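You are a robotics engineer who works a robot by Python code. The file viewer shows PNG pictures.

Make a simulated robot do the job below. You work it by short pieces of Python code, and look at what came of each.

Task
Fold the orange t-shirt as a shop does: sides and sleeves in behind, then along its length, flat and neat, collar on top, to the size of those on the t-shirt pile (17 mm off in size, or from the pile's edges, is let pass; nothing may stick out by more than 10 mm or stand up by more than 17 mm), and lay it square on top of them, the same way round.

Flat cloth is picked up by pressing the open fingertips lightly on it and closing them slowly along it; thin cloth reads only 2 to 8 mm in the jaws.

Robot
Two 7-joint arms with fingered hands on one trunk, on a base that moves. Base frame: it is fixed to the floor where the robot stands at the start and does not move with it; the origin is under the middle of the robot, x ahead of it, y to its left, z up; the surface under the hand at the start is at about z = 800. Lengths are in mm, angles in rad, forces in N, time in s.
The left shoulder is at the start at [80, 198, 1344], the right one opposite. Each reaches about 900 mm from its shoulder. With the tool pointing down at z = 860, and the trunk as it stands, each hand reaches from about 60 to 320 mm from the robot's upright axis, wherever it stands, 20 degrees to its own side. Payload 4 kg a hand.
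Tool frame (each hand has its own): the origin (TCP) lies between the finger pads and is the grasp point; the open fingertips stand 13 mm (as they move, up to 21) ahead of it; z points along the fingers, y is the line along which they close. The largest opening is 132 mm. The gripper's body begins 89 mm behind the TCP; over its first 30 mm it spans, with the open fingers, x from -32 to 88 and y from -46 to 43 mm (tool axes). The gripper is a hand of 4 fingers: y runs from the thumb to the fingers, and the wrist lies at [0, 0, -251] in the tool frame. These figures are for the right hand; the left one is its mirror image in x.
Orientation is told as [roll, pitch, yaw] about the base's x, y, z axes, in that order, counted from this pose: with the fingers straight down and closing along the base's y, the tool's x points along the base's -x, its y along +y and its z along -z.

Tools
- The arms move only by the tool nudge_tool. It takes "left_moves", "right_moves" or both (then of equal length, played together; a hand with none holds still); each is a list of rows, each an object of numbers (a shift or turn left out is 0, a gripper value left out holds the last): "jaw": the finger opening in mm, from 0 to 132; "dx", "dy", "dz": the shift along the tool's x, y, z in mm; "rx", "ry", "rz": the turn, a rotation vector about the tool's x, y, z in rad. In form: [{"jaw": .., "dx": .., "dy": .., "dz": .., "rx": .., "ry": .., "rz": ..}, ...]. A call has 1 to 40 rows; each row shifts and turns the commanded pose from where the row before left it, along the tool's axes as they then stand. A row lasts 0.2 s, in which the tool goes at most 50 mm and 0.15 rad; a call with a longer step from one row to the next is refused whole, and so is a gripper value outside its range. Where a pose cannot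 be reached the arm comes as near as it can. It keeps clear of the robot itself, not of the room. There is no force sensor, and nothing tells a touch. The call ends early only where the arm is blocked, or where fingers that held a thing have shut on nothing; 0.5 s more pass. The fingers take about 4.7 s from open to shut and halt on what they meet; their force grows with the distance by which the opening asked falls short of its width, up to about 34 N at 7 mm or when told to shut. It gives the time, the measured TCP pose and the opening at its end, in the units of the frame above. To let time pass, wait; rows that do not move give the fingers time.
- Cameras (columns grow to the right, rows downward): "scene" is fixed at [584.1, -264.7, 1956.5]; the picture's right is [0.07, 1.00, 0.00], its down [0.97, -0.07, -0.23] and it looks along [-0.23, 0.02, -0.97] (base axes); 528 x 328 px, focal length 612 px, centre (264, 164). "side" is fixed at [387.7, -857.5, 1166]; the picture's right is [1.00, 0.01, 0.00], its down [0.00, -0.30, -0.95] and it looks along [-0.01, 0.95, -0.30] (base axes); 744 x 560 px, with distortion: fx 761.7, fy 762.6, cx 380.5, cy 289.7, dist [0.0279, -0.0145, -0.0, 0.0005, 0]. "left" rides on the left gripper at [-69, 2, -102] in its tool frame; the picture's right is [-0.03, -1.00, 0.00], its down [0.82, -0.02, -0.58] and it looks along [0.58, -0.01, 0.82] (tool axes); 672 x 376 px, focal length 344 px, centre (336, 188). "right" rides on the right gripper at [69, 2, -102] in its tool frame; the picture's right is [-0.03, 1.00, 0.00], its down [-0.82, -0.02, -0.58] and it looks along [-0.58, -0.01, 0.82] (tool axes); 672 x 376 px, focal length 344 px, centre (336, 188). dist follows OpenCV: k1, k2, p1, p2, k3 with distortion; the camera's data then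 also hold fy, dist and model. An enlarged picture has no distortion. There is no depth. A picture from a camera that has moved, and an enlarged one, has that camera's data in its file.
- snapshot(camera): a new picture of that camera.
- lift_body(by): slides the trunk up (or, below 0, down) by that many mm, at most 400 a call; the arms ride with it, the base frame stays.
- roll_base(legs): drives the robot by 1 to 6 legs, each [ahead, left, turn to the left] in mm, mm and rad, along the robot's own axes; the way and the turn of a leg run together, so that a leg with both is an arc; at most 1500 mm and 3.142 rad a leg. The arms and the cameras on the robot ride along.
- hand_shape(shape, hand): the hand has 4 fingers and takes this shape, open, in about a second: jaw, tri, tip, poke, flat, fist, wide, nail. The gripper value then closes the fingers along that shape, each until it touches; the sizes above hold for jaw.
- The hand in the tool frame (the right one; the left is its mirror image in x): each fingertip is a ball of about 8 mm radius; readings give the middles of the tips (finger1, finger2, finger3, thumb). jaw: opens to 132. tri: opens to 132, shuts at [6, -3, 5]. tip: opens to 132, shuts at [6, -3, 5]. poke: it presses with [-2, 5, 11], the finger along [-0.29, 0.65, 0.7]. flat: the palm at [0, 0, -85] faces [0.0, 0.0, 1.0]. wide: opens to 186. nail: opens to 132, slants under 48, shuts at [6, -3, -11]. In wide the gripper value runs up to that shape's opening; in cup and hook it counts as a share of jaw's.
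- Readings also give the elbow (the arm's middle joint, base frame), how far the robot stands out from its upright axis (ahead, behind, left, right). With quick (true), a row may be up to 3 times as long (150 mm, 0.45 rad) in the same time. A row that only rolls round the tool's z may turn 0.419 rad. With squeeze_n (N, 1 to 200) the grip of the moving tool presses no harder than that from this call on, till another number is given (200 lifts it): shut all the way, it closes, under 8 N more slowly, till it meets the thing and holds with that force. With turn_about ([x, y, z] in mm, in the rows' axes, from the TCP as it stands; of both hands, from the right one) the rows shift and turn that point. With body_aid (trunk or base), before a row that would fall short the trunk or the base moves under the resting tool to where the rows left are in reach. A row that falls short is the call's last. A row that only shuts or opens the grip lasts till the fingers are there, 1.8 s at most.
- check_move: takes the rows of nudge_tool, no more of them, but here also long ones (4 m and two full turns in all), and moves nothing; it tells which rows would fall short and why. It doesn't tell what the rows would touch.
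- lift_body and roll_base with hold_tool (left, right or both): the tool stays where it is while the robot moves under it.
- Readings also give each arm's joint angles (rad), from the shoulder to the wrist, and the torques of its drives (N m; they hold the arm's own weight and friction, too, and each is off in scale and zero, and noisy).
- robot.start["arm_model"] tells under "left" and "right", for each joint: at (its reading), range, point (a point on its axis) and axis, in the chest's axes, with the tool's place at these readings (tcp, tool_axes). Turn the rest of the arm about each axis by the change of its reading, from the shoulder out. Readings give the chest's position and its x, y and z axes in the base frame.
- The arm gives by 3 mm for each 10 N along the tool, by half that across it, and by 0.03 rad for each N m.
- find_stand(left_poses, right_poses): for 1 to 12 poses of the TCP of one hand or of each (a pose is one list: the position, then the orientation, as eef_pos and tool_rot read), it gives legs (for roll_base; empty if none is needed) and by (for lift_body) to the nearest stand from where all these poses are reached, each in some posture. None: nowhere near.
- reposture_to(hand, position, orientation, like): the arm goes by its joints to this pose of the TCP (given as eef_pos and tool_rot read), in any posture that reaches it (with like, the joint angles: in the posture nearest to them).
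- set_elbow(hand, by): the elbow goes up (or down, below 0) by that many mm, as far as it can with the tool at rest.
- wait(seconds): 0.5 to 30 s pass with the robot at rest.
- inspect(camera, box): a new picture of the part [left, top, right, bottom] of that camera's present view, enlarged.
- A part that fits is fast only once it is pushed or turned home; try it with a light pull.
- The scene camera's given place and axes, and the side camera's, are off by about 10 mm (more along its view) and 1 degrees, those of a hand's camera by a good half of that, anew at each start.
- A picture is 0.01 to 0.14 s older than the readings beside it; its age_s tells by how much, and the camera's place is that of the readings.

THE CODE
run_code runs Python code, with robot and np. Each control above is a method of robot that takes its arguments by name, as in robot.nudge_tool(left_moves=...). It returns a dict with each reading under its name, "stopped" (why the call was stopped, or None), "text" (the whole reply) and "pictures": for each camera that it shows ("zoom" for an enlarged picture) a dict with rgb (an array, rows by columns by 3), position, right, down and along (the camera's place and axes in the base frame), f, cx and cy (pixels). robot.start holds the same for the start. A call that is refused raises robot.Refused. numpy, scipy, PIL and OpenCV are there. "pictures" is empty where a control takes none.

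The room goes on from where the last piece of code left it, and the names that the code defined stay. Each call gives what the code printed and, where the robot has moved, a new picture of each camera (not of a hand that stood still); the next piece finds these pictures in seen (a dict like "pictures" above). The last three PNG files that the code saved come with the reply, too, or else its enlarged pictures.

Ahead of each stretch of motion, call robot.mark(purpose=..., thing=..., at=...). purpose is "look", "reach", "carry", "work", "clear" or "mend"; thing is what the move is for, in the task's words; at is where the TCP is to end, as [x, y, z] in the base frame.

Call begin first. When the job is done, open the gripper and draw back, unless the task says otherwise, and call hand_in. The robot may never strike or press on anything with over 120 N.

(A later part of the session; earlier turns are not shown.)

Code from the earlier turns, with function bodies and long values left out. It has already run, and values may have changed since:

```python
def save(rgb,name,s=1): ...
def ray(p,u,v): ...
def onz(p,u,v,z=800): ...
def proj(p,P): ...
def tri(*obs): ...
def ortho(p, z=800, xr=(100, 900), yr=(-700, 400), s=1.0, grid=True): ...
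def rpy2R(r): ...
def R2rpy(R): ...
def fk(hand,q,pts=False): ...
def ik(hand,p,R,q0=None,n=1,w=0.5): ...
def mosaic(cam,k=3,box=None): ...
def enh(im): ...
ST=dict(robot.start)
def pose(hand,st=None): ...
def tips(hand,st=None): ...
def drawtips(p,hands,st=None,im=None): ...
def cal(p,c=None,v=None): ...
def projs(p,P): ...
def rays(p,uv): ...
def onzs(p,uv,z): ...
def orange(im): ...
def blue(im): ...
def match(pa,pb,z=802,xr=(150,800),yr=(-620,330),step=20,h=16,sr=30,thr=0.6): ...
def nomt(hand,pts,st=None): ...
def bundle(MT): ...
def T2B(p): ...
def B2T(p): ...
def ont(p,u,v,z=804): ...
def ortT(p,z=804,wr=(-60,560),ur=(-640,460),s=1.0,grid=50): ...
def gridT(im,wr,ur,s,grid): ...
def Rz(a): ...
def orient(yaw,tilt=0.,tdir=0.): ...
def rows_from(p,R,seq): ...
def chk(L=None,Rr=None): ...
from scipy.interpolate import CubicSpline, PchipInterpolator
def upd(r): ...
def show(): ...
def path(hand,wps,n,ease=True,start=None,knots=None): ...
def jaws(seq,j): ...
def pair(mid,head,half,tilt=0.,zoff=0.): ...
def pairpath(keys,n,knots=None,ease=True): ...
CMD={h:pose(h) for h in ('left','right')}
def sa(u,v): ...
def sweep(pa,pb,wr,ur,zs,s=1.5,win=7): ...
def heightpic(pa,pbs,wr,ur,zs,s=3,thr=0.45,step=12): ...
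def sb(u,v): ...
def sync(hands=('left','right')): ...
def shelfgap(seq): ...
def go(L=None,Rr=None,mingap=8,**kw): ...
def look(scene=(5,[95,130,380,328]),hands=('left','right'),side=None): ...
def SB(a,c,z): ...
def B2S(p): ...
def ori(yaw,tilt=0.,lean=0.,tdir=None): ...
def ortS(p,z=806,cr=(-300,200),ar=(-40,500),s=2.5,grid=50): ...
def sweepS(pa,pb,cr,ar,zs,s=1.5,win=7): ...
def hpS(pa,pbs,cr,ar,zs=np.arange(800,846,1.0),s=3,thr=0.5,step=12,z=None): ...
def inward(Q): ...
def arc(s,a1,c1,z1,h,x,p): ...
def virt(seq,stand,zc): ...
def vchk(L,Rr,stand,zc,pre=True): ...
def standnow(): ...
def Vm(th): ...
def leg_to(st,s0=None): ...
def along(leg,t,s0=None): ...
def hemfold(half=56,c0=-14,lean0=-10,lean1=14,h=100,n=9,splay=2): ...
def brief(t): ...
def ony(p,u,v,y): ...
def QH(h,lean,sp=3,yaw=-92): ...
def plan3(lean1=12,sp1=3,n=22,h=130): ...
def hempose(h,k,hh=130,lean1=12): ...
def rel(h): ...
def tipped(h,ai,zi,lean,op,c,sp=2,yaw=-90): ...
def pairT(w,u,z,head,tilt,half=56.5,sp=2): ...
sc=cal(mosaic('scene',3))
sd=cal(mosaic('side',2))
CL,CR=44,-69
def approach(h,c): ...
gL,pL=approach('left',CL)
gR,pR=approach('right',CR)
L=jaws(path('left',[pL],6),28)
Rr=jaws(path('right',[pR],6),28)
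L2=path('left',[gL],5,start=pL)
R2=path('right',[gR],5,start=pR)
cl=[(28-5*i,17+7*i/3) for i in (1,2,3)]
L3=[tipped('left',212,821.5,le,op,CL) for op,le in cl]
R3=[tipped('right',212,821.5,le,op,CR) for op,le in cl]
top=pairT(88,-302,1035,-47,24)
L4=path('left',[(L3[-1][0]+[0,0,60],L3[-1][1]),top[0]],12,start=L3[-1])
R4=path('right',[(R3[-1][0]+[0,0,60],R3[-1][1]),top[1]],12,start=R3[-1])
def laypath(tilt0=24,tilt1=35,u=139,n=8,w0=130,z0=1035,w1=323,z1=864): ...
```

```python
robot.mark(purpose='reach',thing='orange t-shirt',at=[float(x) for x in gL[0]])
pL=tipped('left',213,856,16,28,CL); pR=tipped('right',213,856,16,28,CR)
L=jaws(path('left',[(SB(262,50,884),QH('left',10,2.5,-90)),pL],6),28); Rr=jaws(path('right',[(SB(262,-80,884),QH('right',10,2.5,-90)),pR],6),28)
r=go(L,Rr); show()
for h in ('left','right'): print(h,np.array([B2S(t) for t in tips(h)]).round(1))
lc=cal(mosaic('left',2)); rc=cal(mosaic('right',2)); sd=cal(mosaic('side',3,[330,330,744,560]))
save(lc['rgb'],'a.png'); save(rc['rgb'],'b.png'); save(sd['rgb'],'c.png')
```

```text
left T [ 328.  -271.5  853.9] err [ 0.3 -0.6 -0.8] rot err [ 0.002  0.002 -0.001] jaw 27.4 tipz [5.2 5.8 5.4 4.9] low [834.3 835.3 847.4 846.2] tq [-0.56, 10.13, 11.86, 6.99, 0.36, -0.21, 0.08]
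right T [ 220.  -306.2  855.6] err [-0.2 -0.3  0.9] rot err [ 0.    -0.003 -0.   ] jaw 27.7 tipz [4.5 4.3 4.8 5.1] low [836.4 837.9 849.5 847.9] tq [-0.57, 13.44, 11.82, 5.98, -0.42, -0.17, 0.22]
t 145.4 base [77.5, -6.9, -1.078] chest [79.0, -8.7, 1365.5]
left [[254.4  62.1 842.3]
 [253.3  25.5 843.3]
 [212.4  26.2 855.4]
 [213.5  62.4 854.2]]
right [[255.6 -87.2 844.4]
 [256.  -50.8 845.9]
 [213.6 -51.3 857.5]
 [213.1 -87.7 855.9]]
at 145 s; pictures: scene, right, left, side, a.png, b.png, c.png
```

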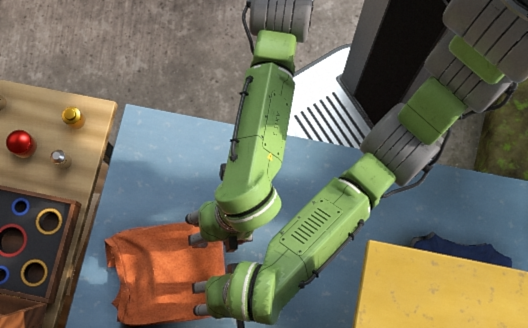

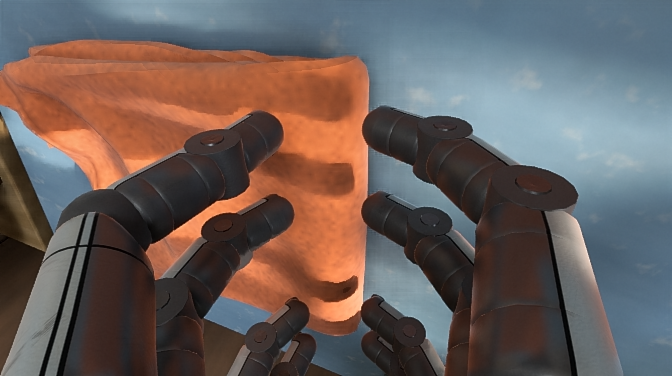

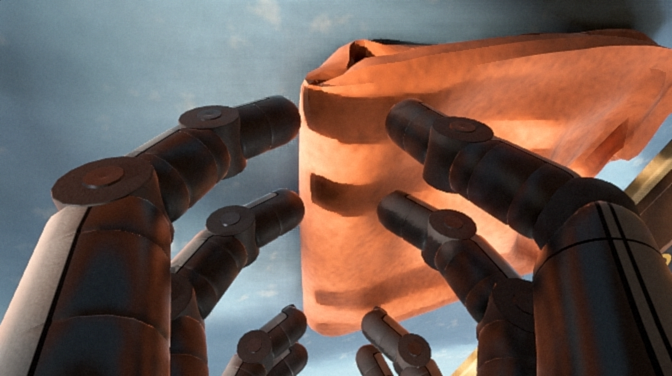

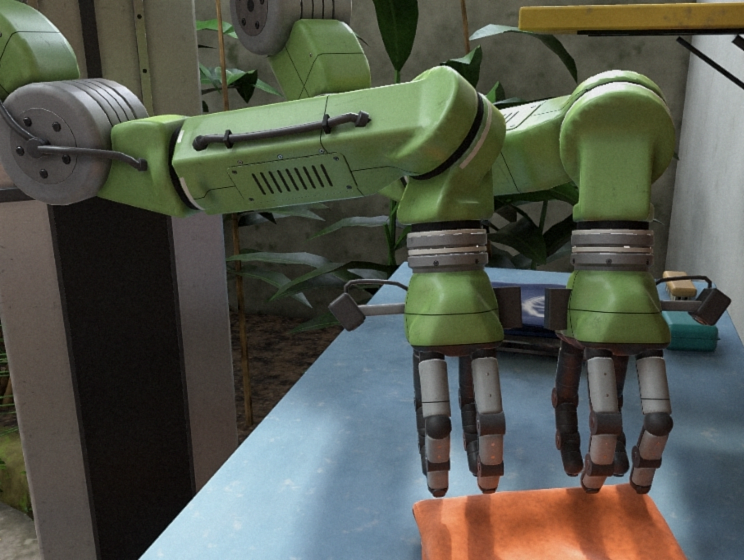

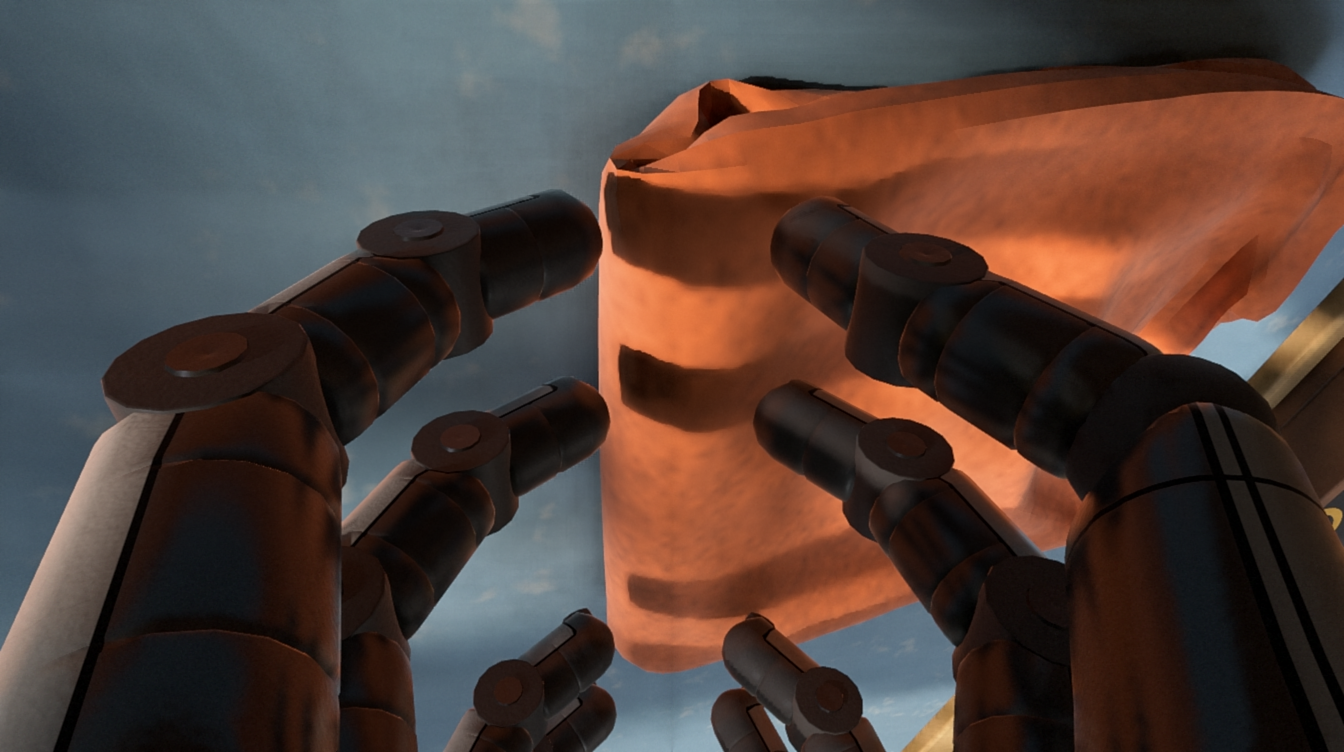

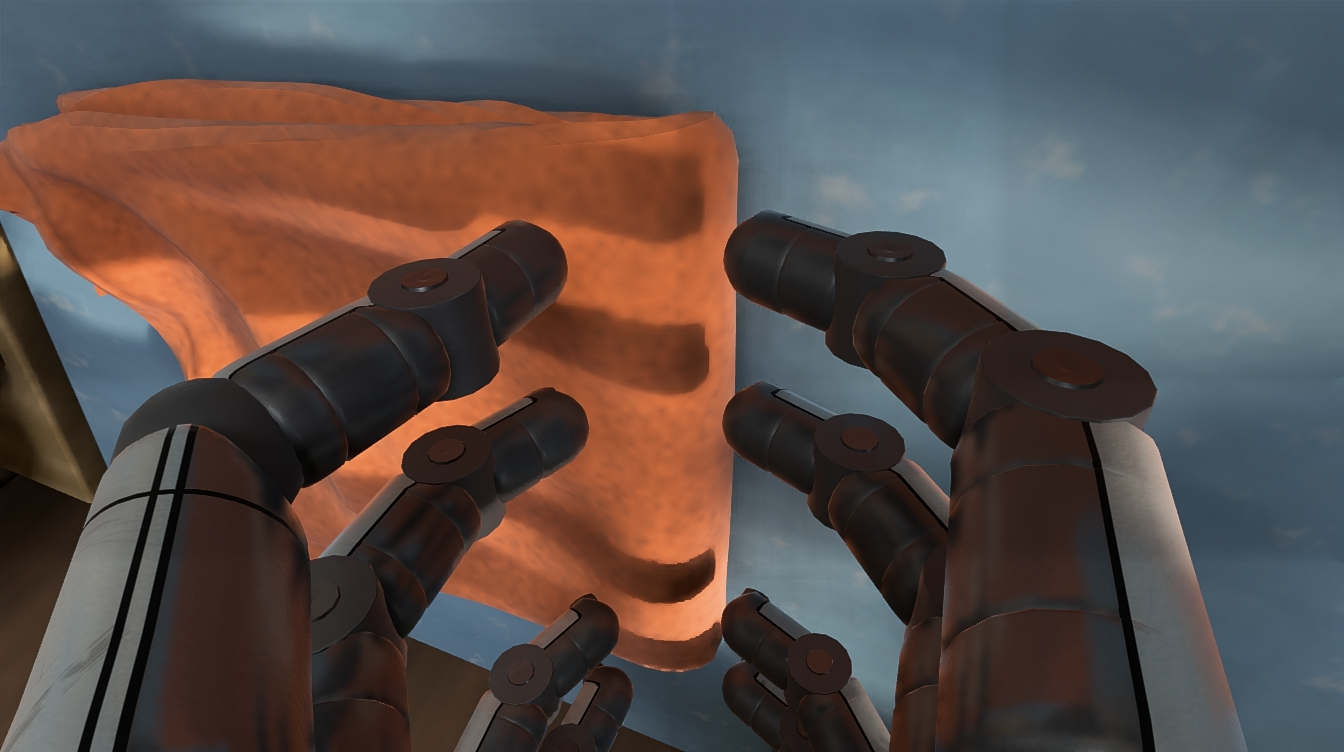

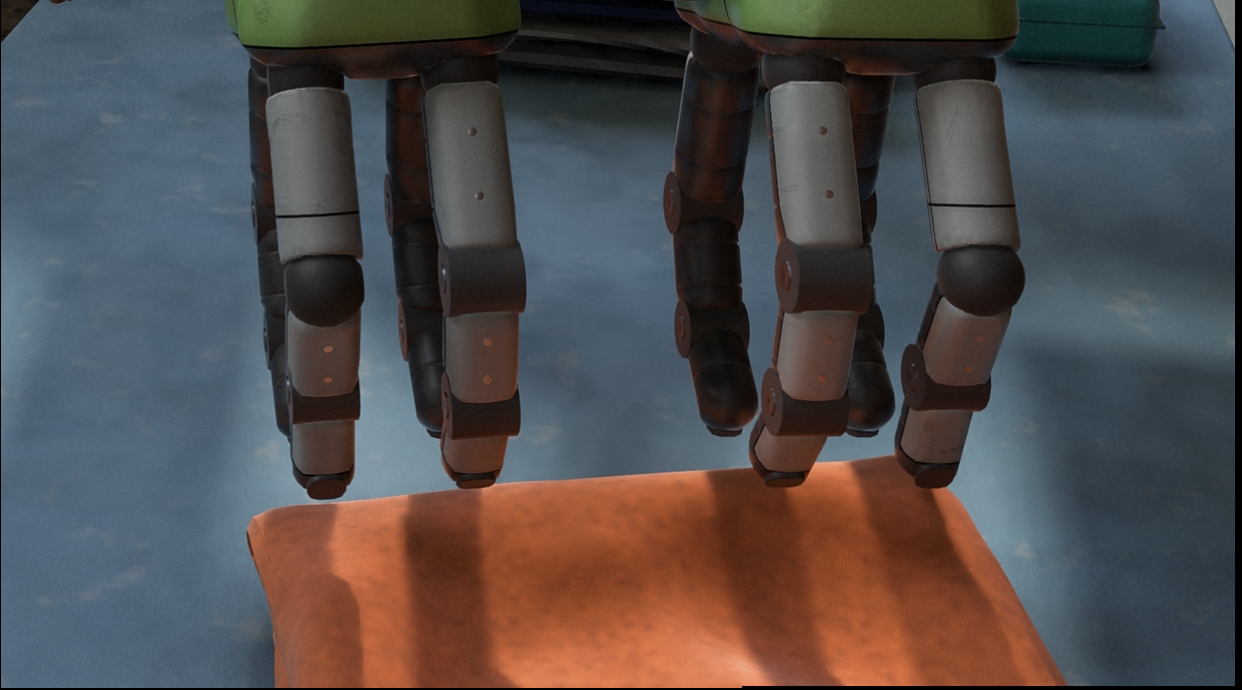

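```python
ZI={'left':821.3,'right':820.3}
gL=tipped('left',212.5,ZI['left'],17,28,CL); gR=tipped('right',212,ZI['right'],17,28,CR)
r=go(path('left',[gL],5),path('right',[gR],5)); show()
for h in ('left','right'): print(h,np.array([B2S(t) for t in tips(h)]).round(1))
lc=cal(mosaic('left',2)); rc=cal(mosaic('right',2)); sd=cal(mosaic('side',3,[330,330,744,560]))
save(lc['rgb'],'a.png'); save(rc['rgb'],'b.png'); save(sd['rgb'],'c.png')
```

```text
left T [ 328.  -271.   820.2] err [0.4 0.5 0.5] rot err [-0.    -0.002 -0.001] jaw 27.4 tipz [5.3 5.8 5.4 5.1] low [800.6 801.2 814.  813.1] tq [-0.03, 9.01, 9.91, 5.82, 0.22, -0.05, 0.04]
right T [ 219.9 -307.5  820.3] err [-0.7 -0.4  1.6] rot err [-0.     0.002 -0.   ] jaw 28.1 tipz [4.8 4.3 5.4 5.1] low [800.8 802.1 814.2 813.1] tq [0.02, 12.4, 10.46, 5.17, -0.22, -0.02, 0.22]
t 146.9 base [77.5, -6.9, -1.078] chest [78.5, -8.2, 1365.6]
left [[253.2  61.6 808.6]
 [253.6  25.7 809.2]
 [212.9  26.3 822. ]
 [213.   62.5 821.1]]
right [[253.5 -87.8 808.8]
 [254.6 -51.3 810.1]
 [211.4 -51.5 822.2]
 [212.  -88.1 821.1]]
at 147 s; pictures: scene, right, left, side, a.png, b.png, c.png
```

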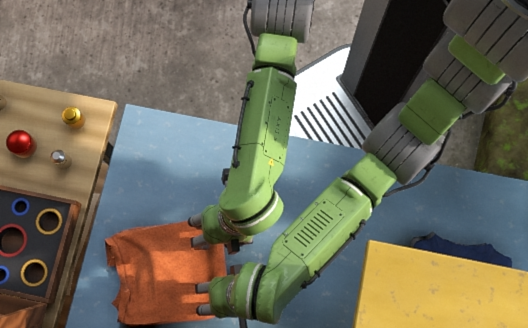

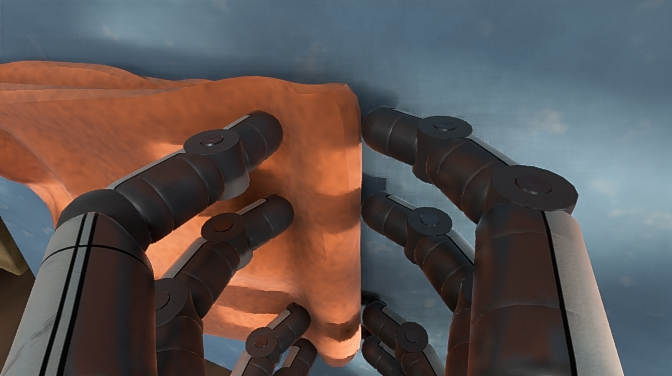

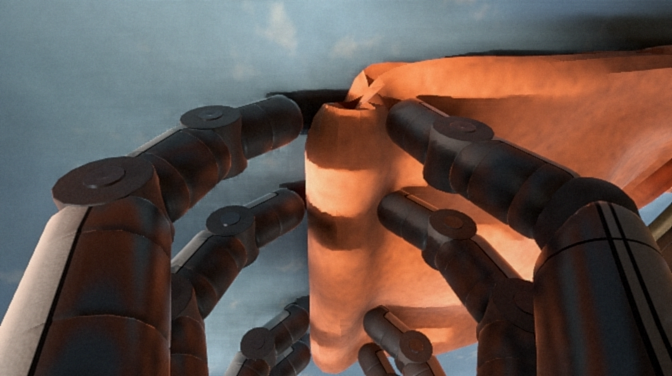

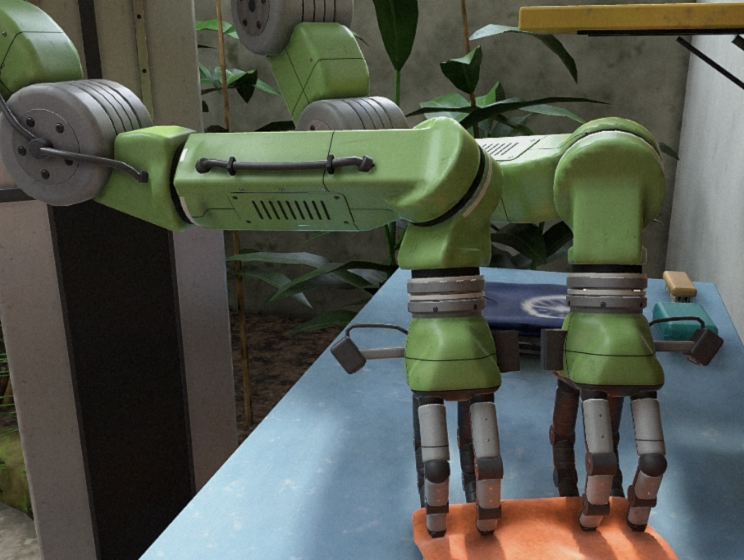

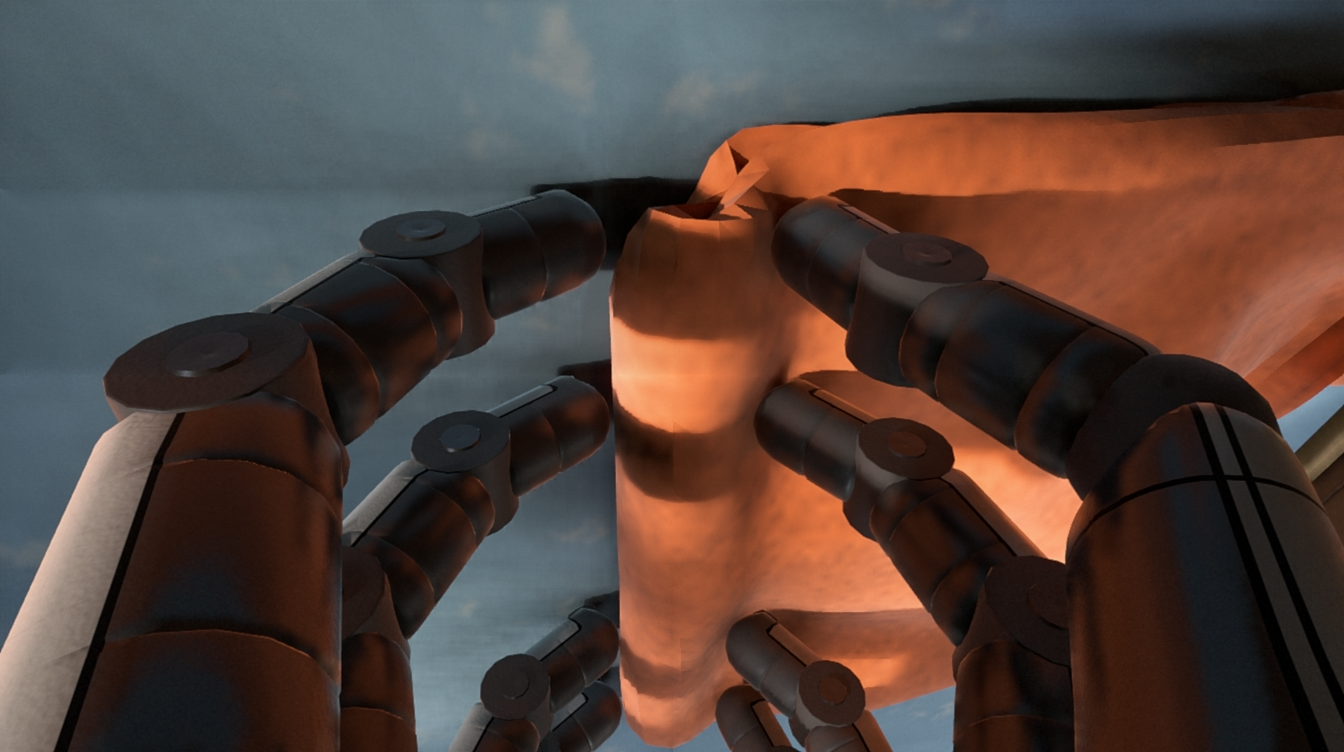

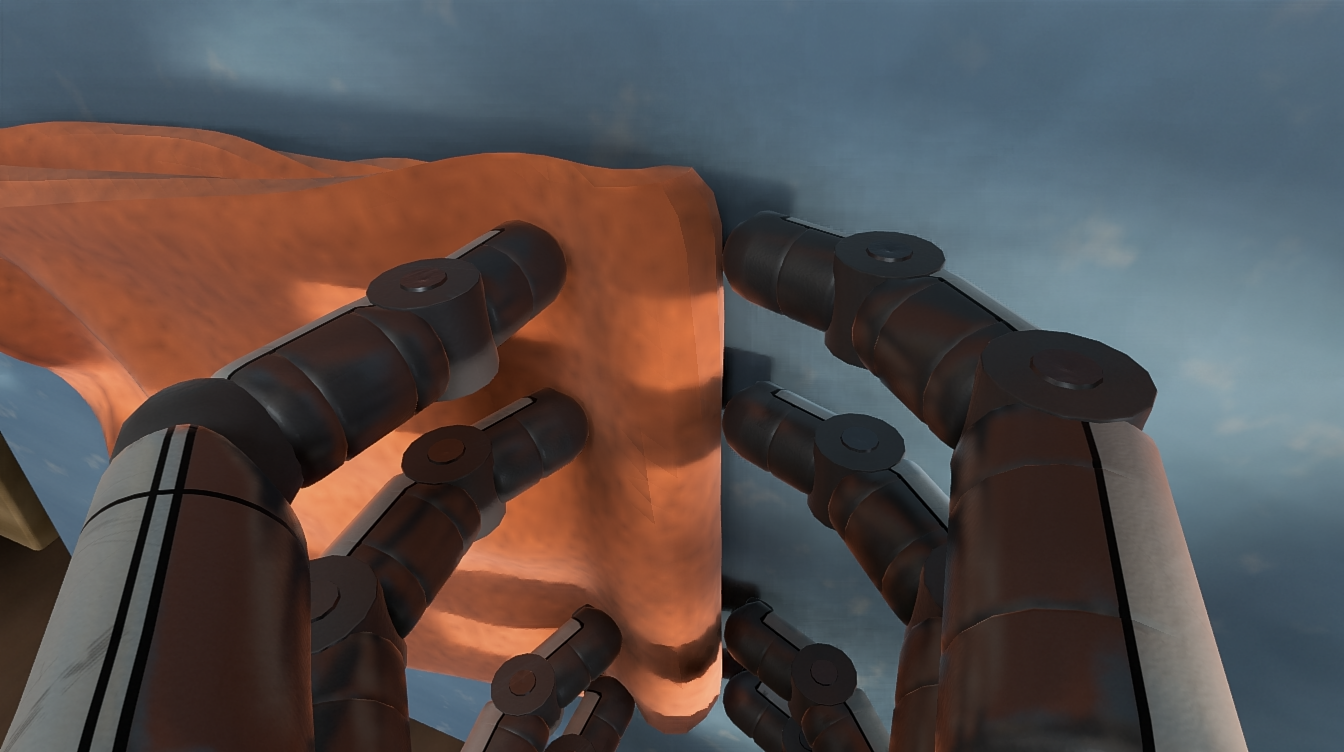

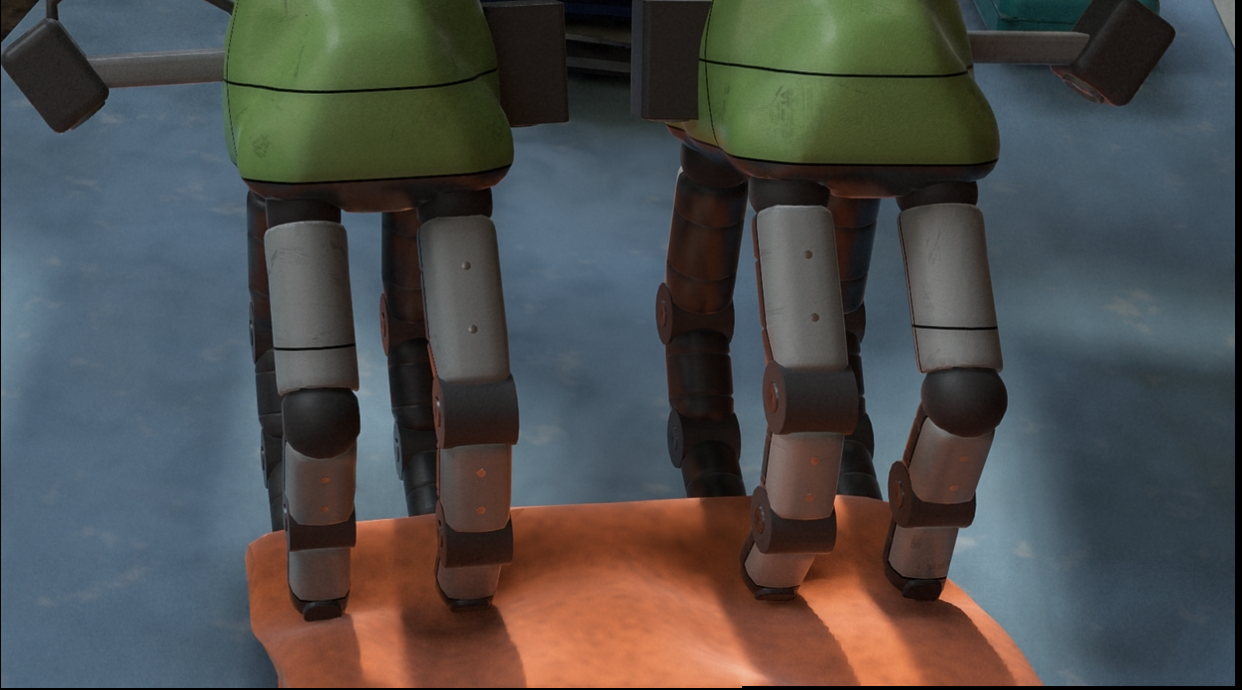

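```python
robot.mark(purpose='work',thing='orange t-shirt',at=[float(x) for x in tipped('left',212.5,821,24,14,CL)[0]])
cl=[(24,18.8),(20,20.6),(16,22.4),(12,24)]
L=[tipped('left',212.5,820.8,le,max(op,14),CL)+(op,) for op,le in cl]; Rr=[tipped('right',212,819.8,le,max(op,14),CR)+(op,) for op,le in cl]
L+= [(L[-1][0],L[-1][1],0)]; Rr+=[(Rr[-1][0],Rr[-1][1],0)]
r=go(L,Rr); show()
for h in ('left','right'): print(h,np.array([B2S(t) for t in tips(h)]).round(1))
lc=cal(mosaic('left',2)); rc=cal(mosaic('right',2)); sc=cal(mosaic('scene',3,[60,150,330,328]))
save(lc['rgb'],'a.png'); save(rc['rgb'],'b.png'); save(ortS(sc,825,(-160,140),(-30,330),3,25),'c.png')
```

```text
left T [ 329.5 -276.4  820.3] err [0.1 1.5 1. ] rot err [0.039 0.004 0.002] jaw 16.6 tipz [-0.4  0.7  2.2  1.9] low [809.4 809.3 814.9 813.1] tq [-0.21, 9.35, 9.17, 5.82, 0.0, -0.23, 0.03]
right T [ 221.9 -313.6  820.2] err [-0.8 -0.1  1.9] rot err [-0.003  0.004  0.005] jaw 19.1 tipz [0.4 0.6 1.6 1.9] low [808.1 808.6 815.4 814.3] tq [0.31, 12.28, 10.21, 4.76, -0.48, -0.11, 0.23]
t 148.8 base [77.5, -6.8, -1.078] chest [78.2, -7.8, 1364.1]
left [[236.5  61.9 817.4]
 [236.9  26.4 817.3]
 [219.   26.  822.9]
 [220.8  62.8 821.1]]
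right [[234.5 -87.9 816.1]
 [235.6 -52.2 816.6]
 [218.1 -51.3 823.4]
 [217.1 -87.2 822.3]]
at 149 s; pictures: scene, right, left, side, a.png, b.png, c.png
```

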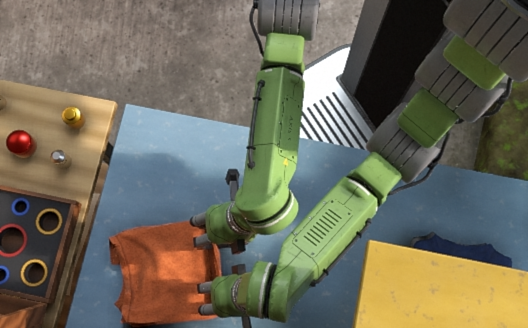

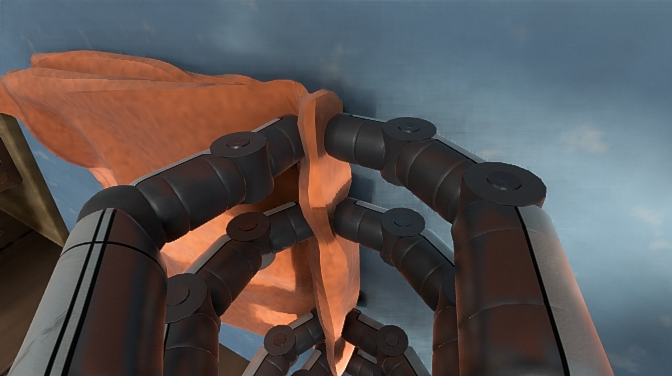

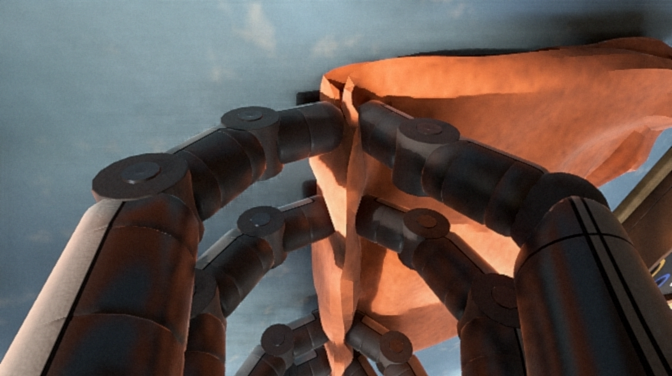

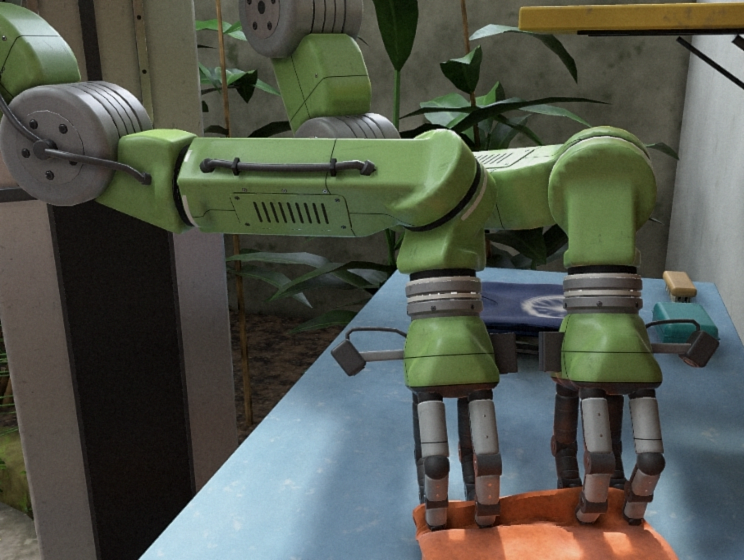

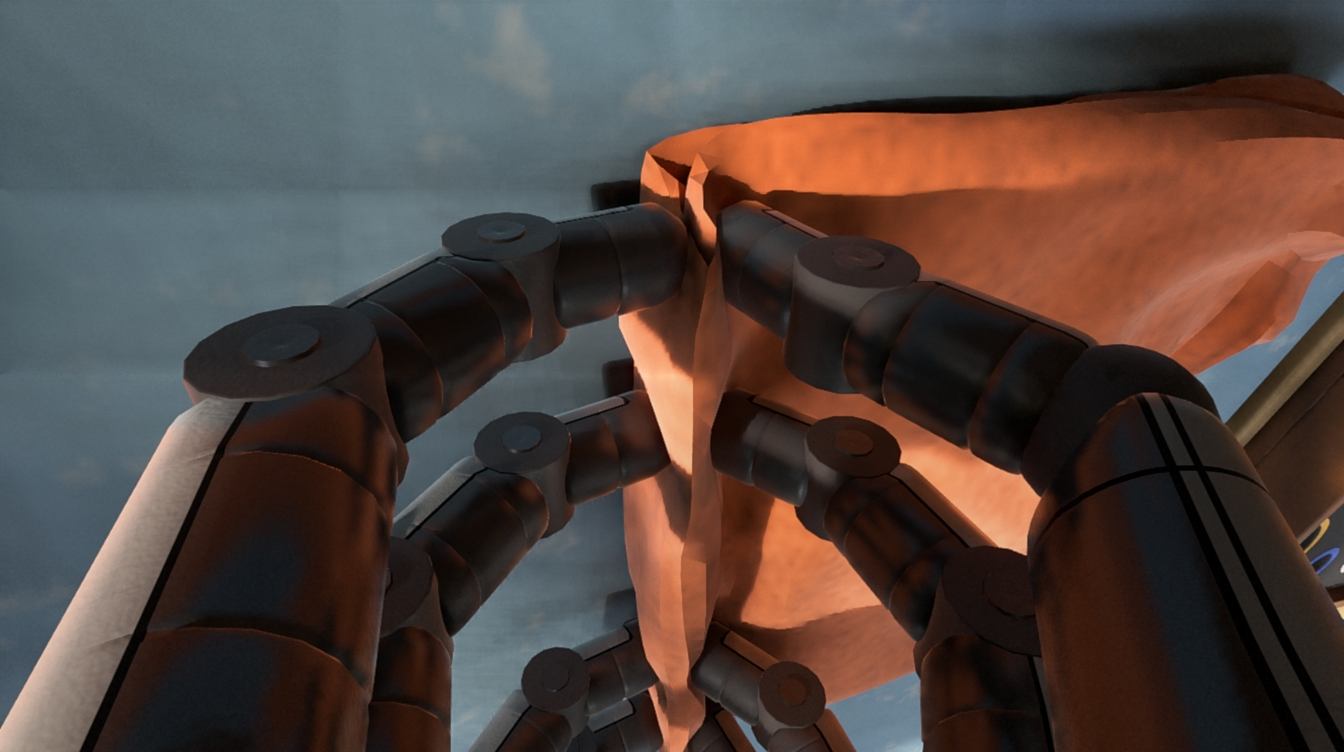

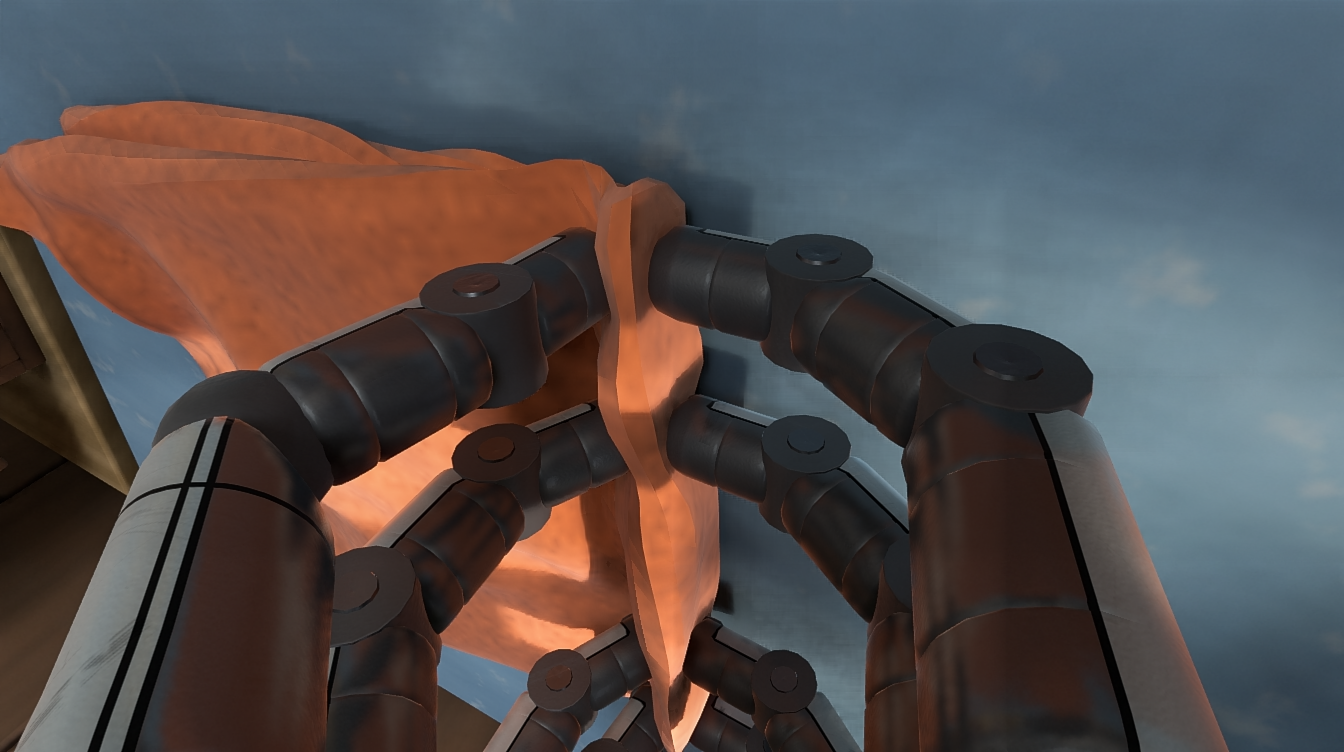

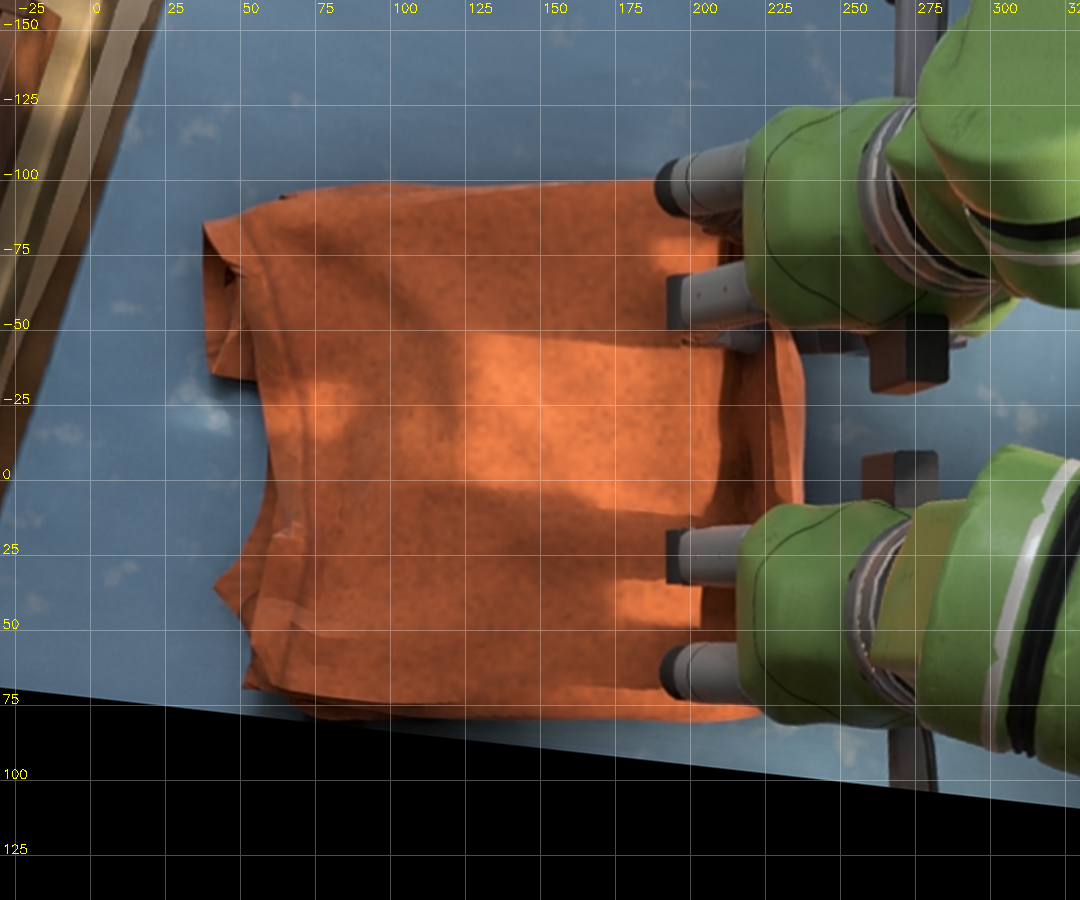

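```python
print([k for k in ST.keys()])
for h in ('left','right'):
    print(h,ST.get(h+'_joints',ST.get(h+'_joint angles')))
    print([j['range'] for j in robot.start['arm_model'][h]['joints']] if 'joints' in robot.start['arm_model'][h] else robot.start['arm_model'][h].keys())
    p,R=pose(h); print('lean',np.degrees(np.arccos(-R[2,2])))
```

```text
['stopped', 'text', 't', 'left_eef_pos', 'left_tool_rot', 'left_grip_width', 'left_shape', 'left_fingertips', 'left_joint angles', 'left_joint torques', 'left_elbow', 'right_eef_pos', 'right_tool_rot', 'right_grip_width', 'right_shape', 'right_fingertips', 'right_joint angles', 'right_joint torques', 'right_elbow', 'trunk travel left (down, up)', 'robot x, y, heading', 'stands out', 'chest position', 'chest axes', 'pictures', 'arm_model', "left joints allow a turn about the tool's z of", "right joints allow a turn about the tool's z of", 'stopped in row 10 (right hand)', 'right hand out of reach, approached as far as the arm can', 'stopped in leg 1']
left [0.269, 0.002, 0.223, 1.51, 2.868, 1.761, -1.237]
dict_keys(['at', 'range', 'point', 'axis', 'slides', 'tcp', 'tool_axes'])
lean 21.870366919028374
right [-0.899, 0.415, 0.105, 1.063, 2.196, 1.754, 0.824]
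dict_keys(['at', 'range', 'point', 'axis', 'slides', 'tcp', 'tool_axes'])
lean 24.24006018700845
at 149 s; pictures: none, as the robot has not moved
```

```python
print(robot.start['arm_model']['left']['range'])
pl,Ql=pose('left'); pr,Qr=pose('right')
print(B2S(pl),B2S(pr),np.linalg.norm(pl-pr))
m=(B2T(pl)+B2T(pr))/2; print(m)
a1=pairT(m[0],m[1]-8,900,-72,17); 
a2=pairT(m[0]-10,m[1]-20,1000,-70,17)
a3=pairT(88,-302,1040,-47,22)
L=path('left',[a1[0],a2[0],a3[0]],16); Rr=path('right',[a1[1],a2[1],a3[1]],16)
go(L,Rr,dry=True)
print([round(np.linalg.norm(a[0]-b[0]),1) for a,b in zip(L,Rr)])
```

```text
[[-1.8675, 1.8675], [-1.15192, 2.16421], [-0.45379, 1.65806], [0.03491, 2.56563], [-2.86234, 2.86234], [-2.86234, 2.86234], [-3.00197, 3.00197]]
[229.73359437  44.14675879 820.3       ] [227.70002021 -69.7164248  820.2       ] 113.88138566069519
[ 275.71458407 -295.00884501  820.25      ]
shelf gap 73
shelf gap 115
left_moves 16 33.7 0.063
right_moves 16 31.0 0.066
every row is in reach
[np.float64(112.9), np.float64(112.9), np.float64(112.8), np.float64(112.8), np.float64(112.8), np.float64(112.4), np.float64(111.6), np.float64(110.2), np.float64(107.0), np.float64(105.2), np.float64(104.9), np.float64(105.7), np.float64(107.3), np.float64(109.3), np.float64(111.3), np.float64(113.0)]
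at 149 s; pictures: scene, side
```

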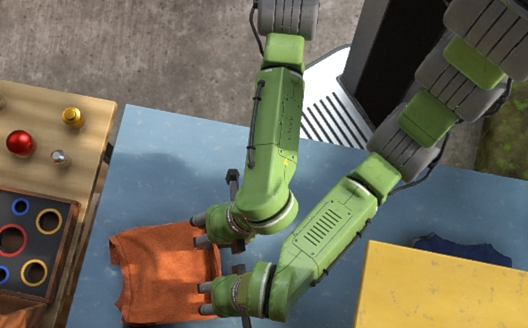

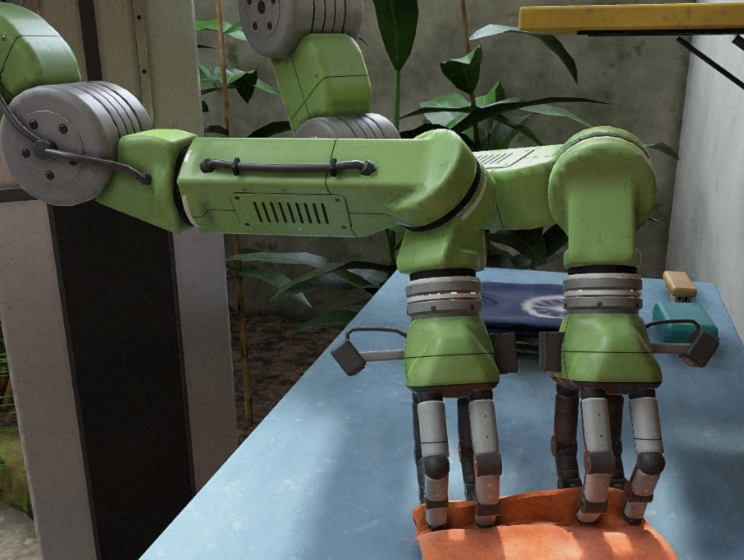

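```python
def pairpath(P,n,knots=None,ease=True,half=56.5,sp=2):
    P=np.array(P,float)
    if knots is None:
        d=np.maximum(np.linalg.norm(np.diff(P[:,:3],axis=0),axis=1),3.5*np.linalg.norm(np.diff(P[:,3:5],axis=0),axis=1))+1e-6
        s=np.r_[0,np.cumsum(d)]; s/=s[-1]
    else: s=np.array(knots,float)
    t=np.arange(1,n+1)/n
    if ease: t=0.45*t+0.55*(3*t**2-2*t**3)
    X=PchipInterpolator(s,P)(np.clip(t,0,1))
    o=[pairT(*x,half=half,sp=sp) for x in X]
    return [a[0] for a in o],[a[1] for a in o]
P0=[275.7,-295.3,820,-72,22]; P1=[278,-305,910,-72,17]
L,Rr=pairpath([P0,P1],7)
robot.mark(purpose='carry',thing='orange t-shirt',at=[float(x) for x in L[-1][0]])
r=go(L,Rr); show()
lc=cal(mosaic('left',2)); rc=cal(mosaic('right',2)); sd=cal(mosaic('side',3,[330,330,744,560]))
save(lc['rgb'],'a.png'); save(rc['rgb'],'b.png'); save(sd['rgb'],'c.png')
```

```text
left T [ 332.7 -289.3  909.4] err [ 0.5 -1.9 -0.6] rot err [ 0.037 -0.001  0.001] jaw 15.8 tipz [1.5 0.7 2.2 1.9] low [897.7 899.2 902.6 901.3] tq [0.0, 12.94, 10.87, 6.12, 0.23, -0.21, 0.04]
right T [ 223.8 -322.8  911.1] err [-0.5 -0.2  1.1] rot err [-0.    -0.002  0.   ] jaw 17.3 tipz [0.4 1.4 2.4 1.9] low [900.1 899.7 904.1 903.8] tq [-0.01, 13.36, 12.34, 5.6, -0.33, -0.09, 0.21]
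t 150.7 base [77.5, -6.8, -1.078] chest [79.1, -9.0, 1361.8]
at 151 s; pictures: scene, right, left, side, a.png, b.png, c.png
```

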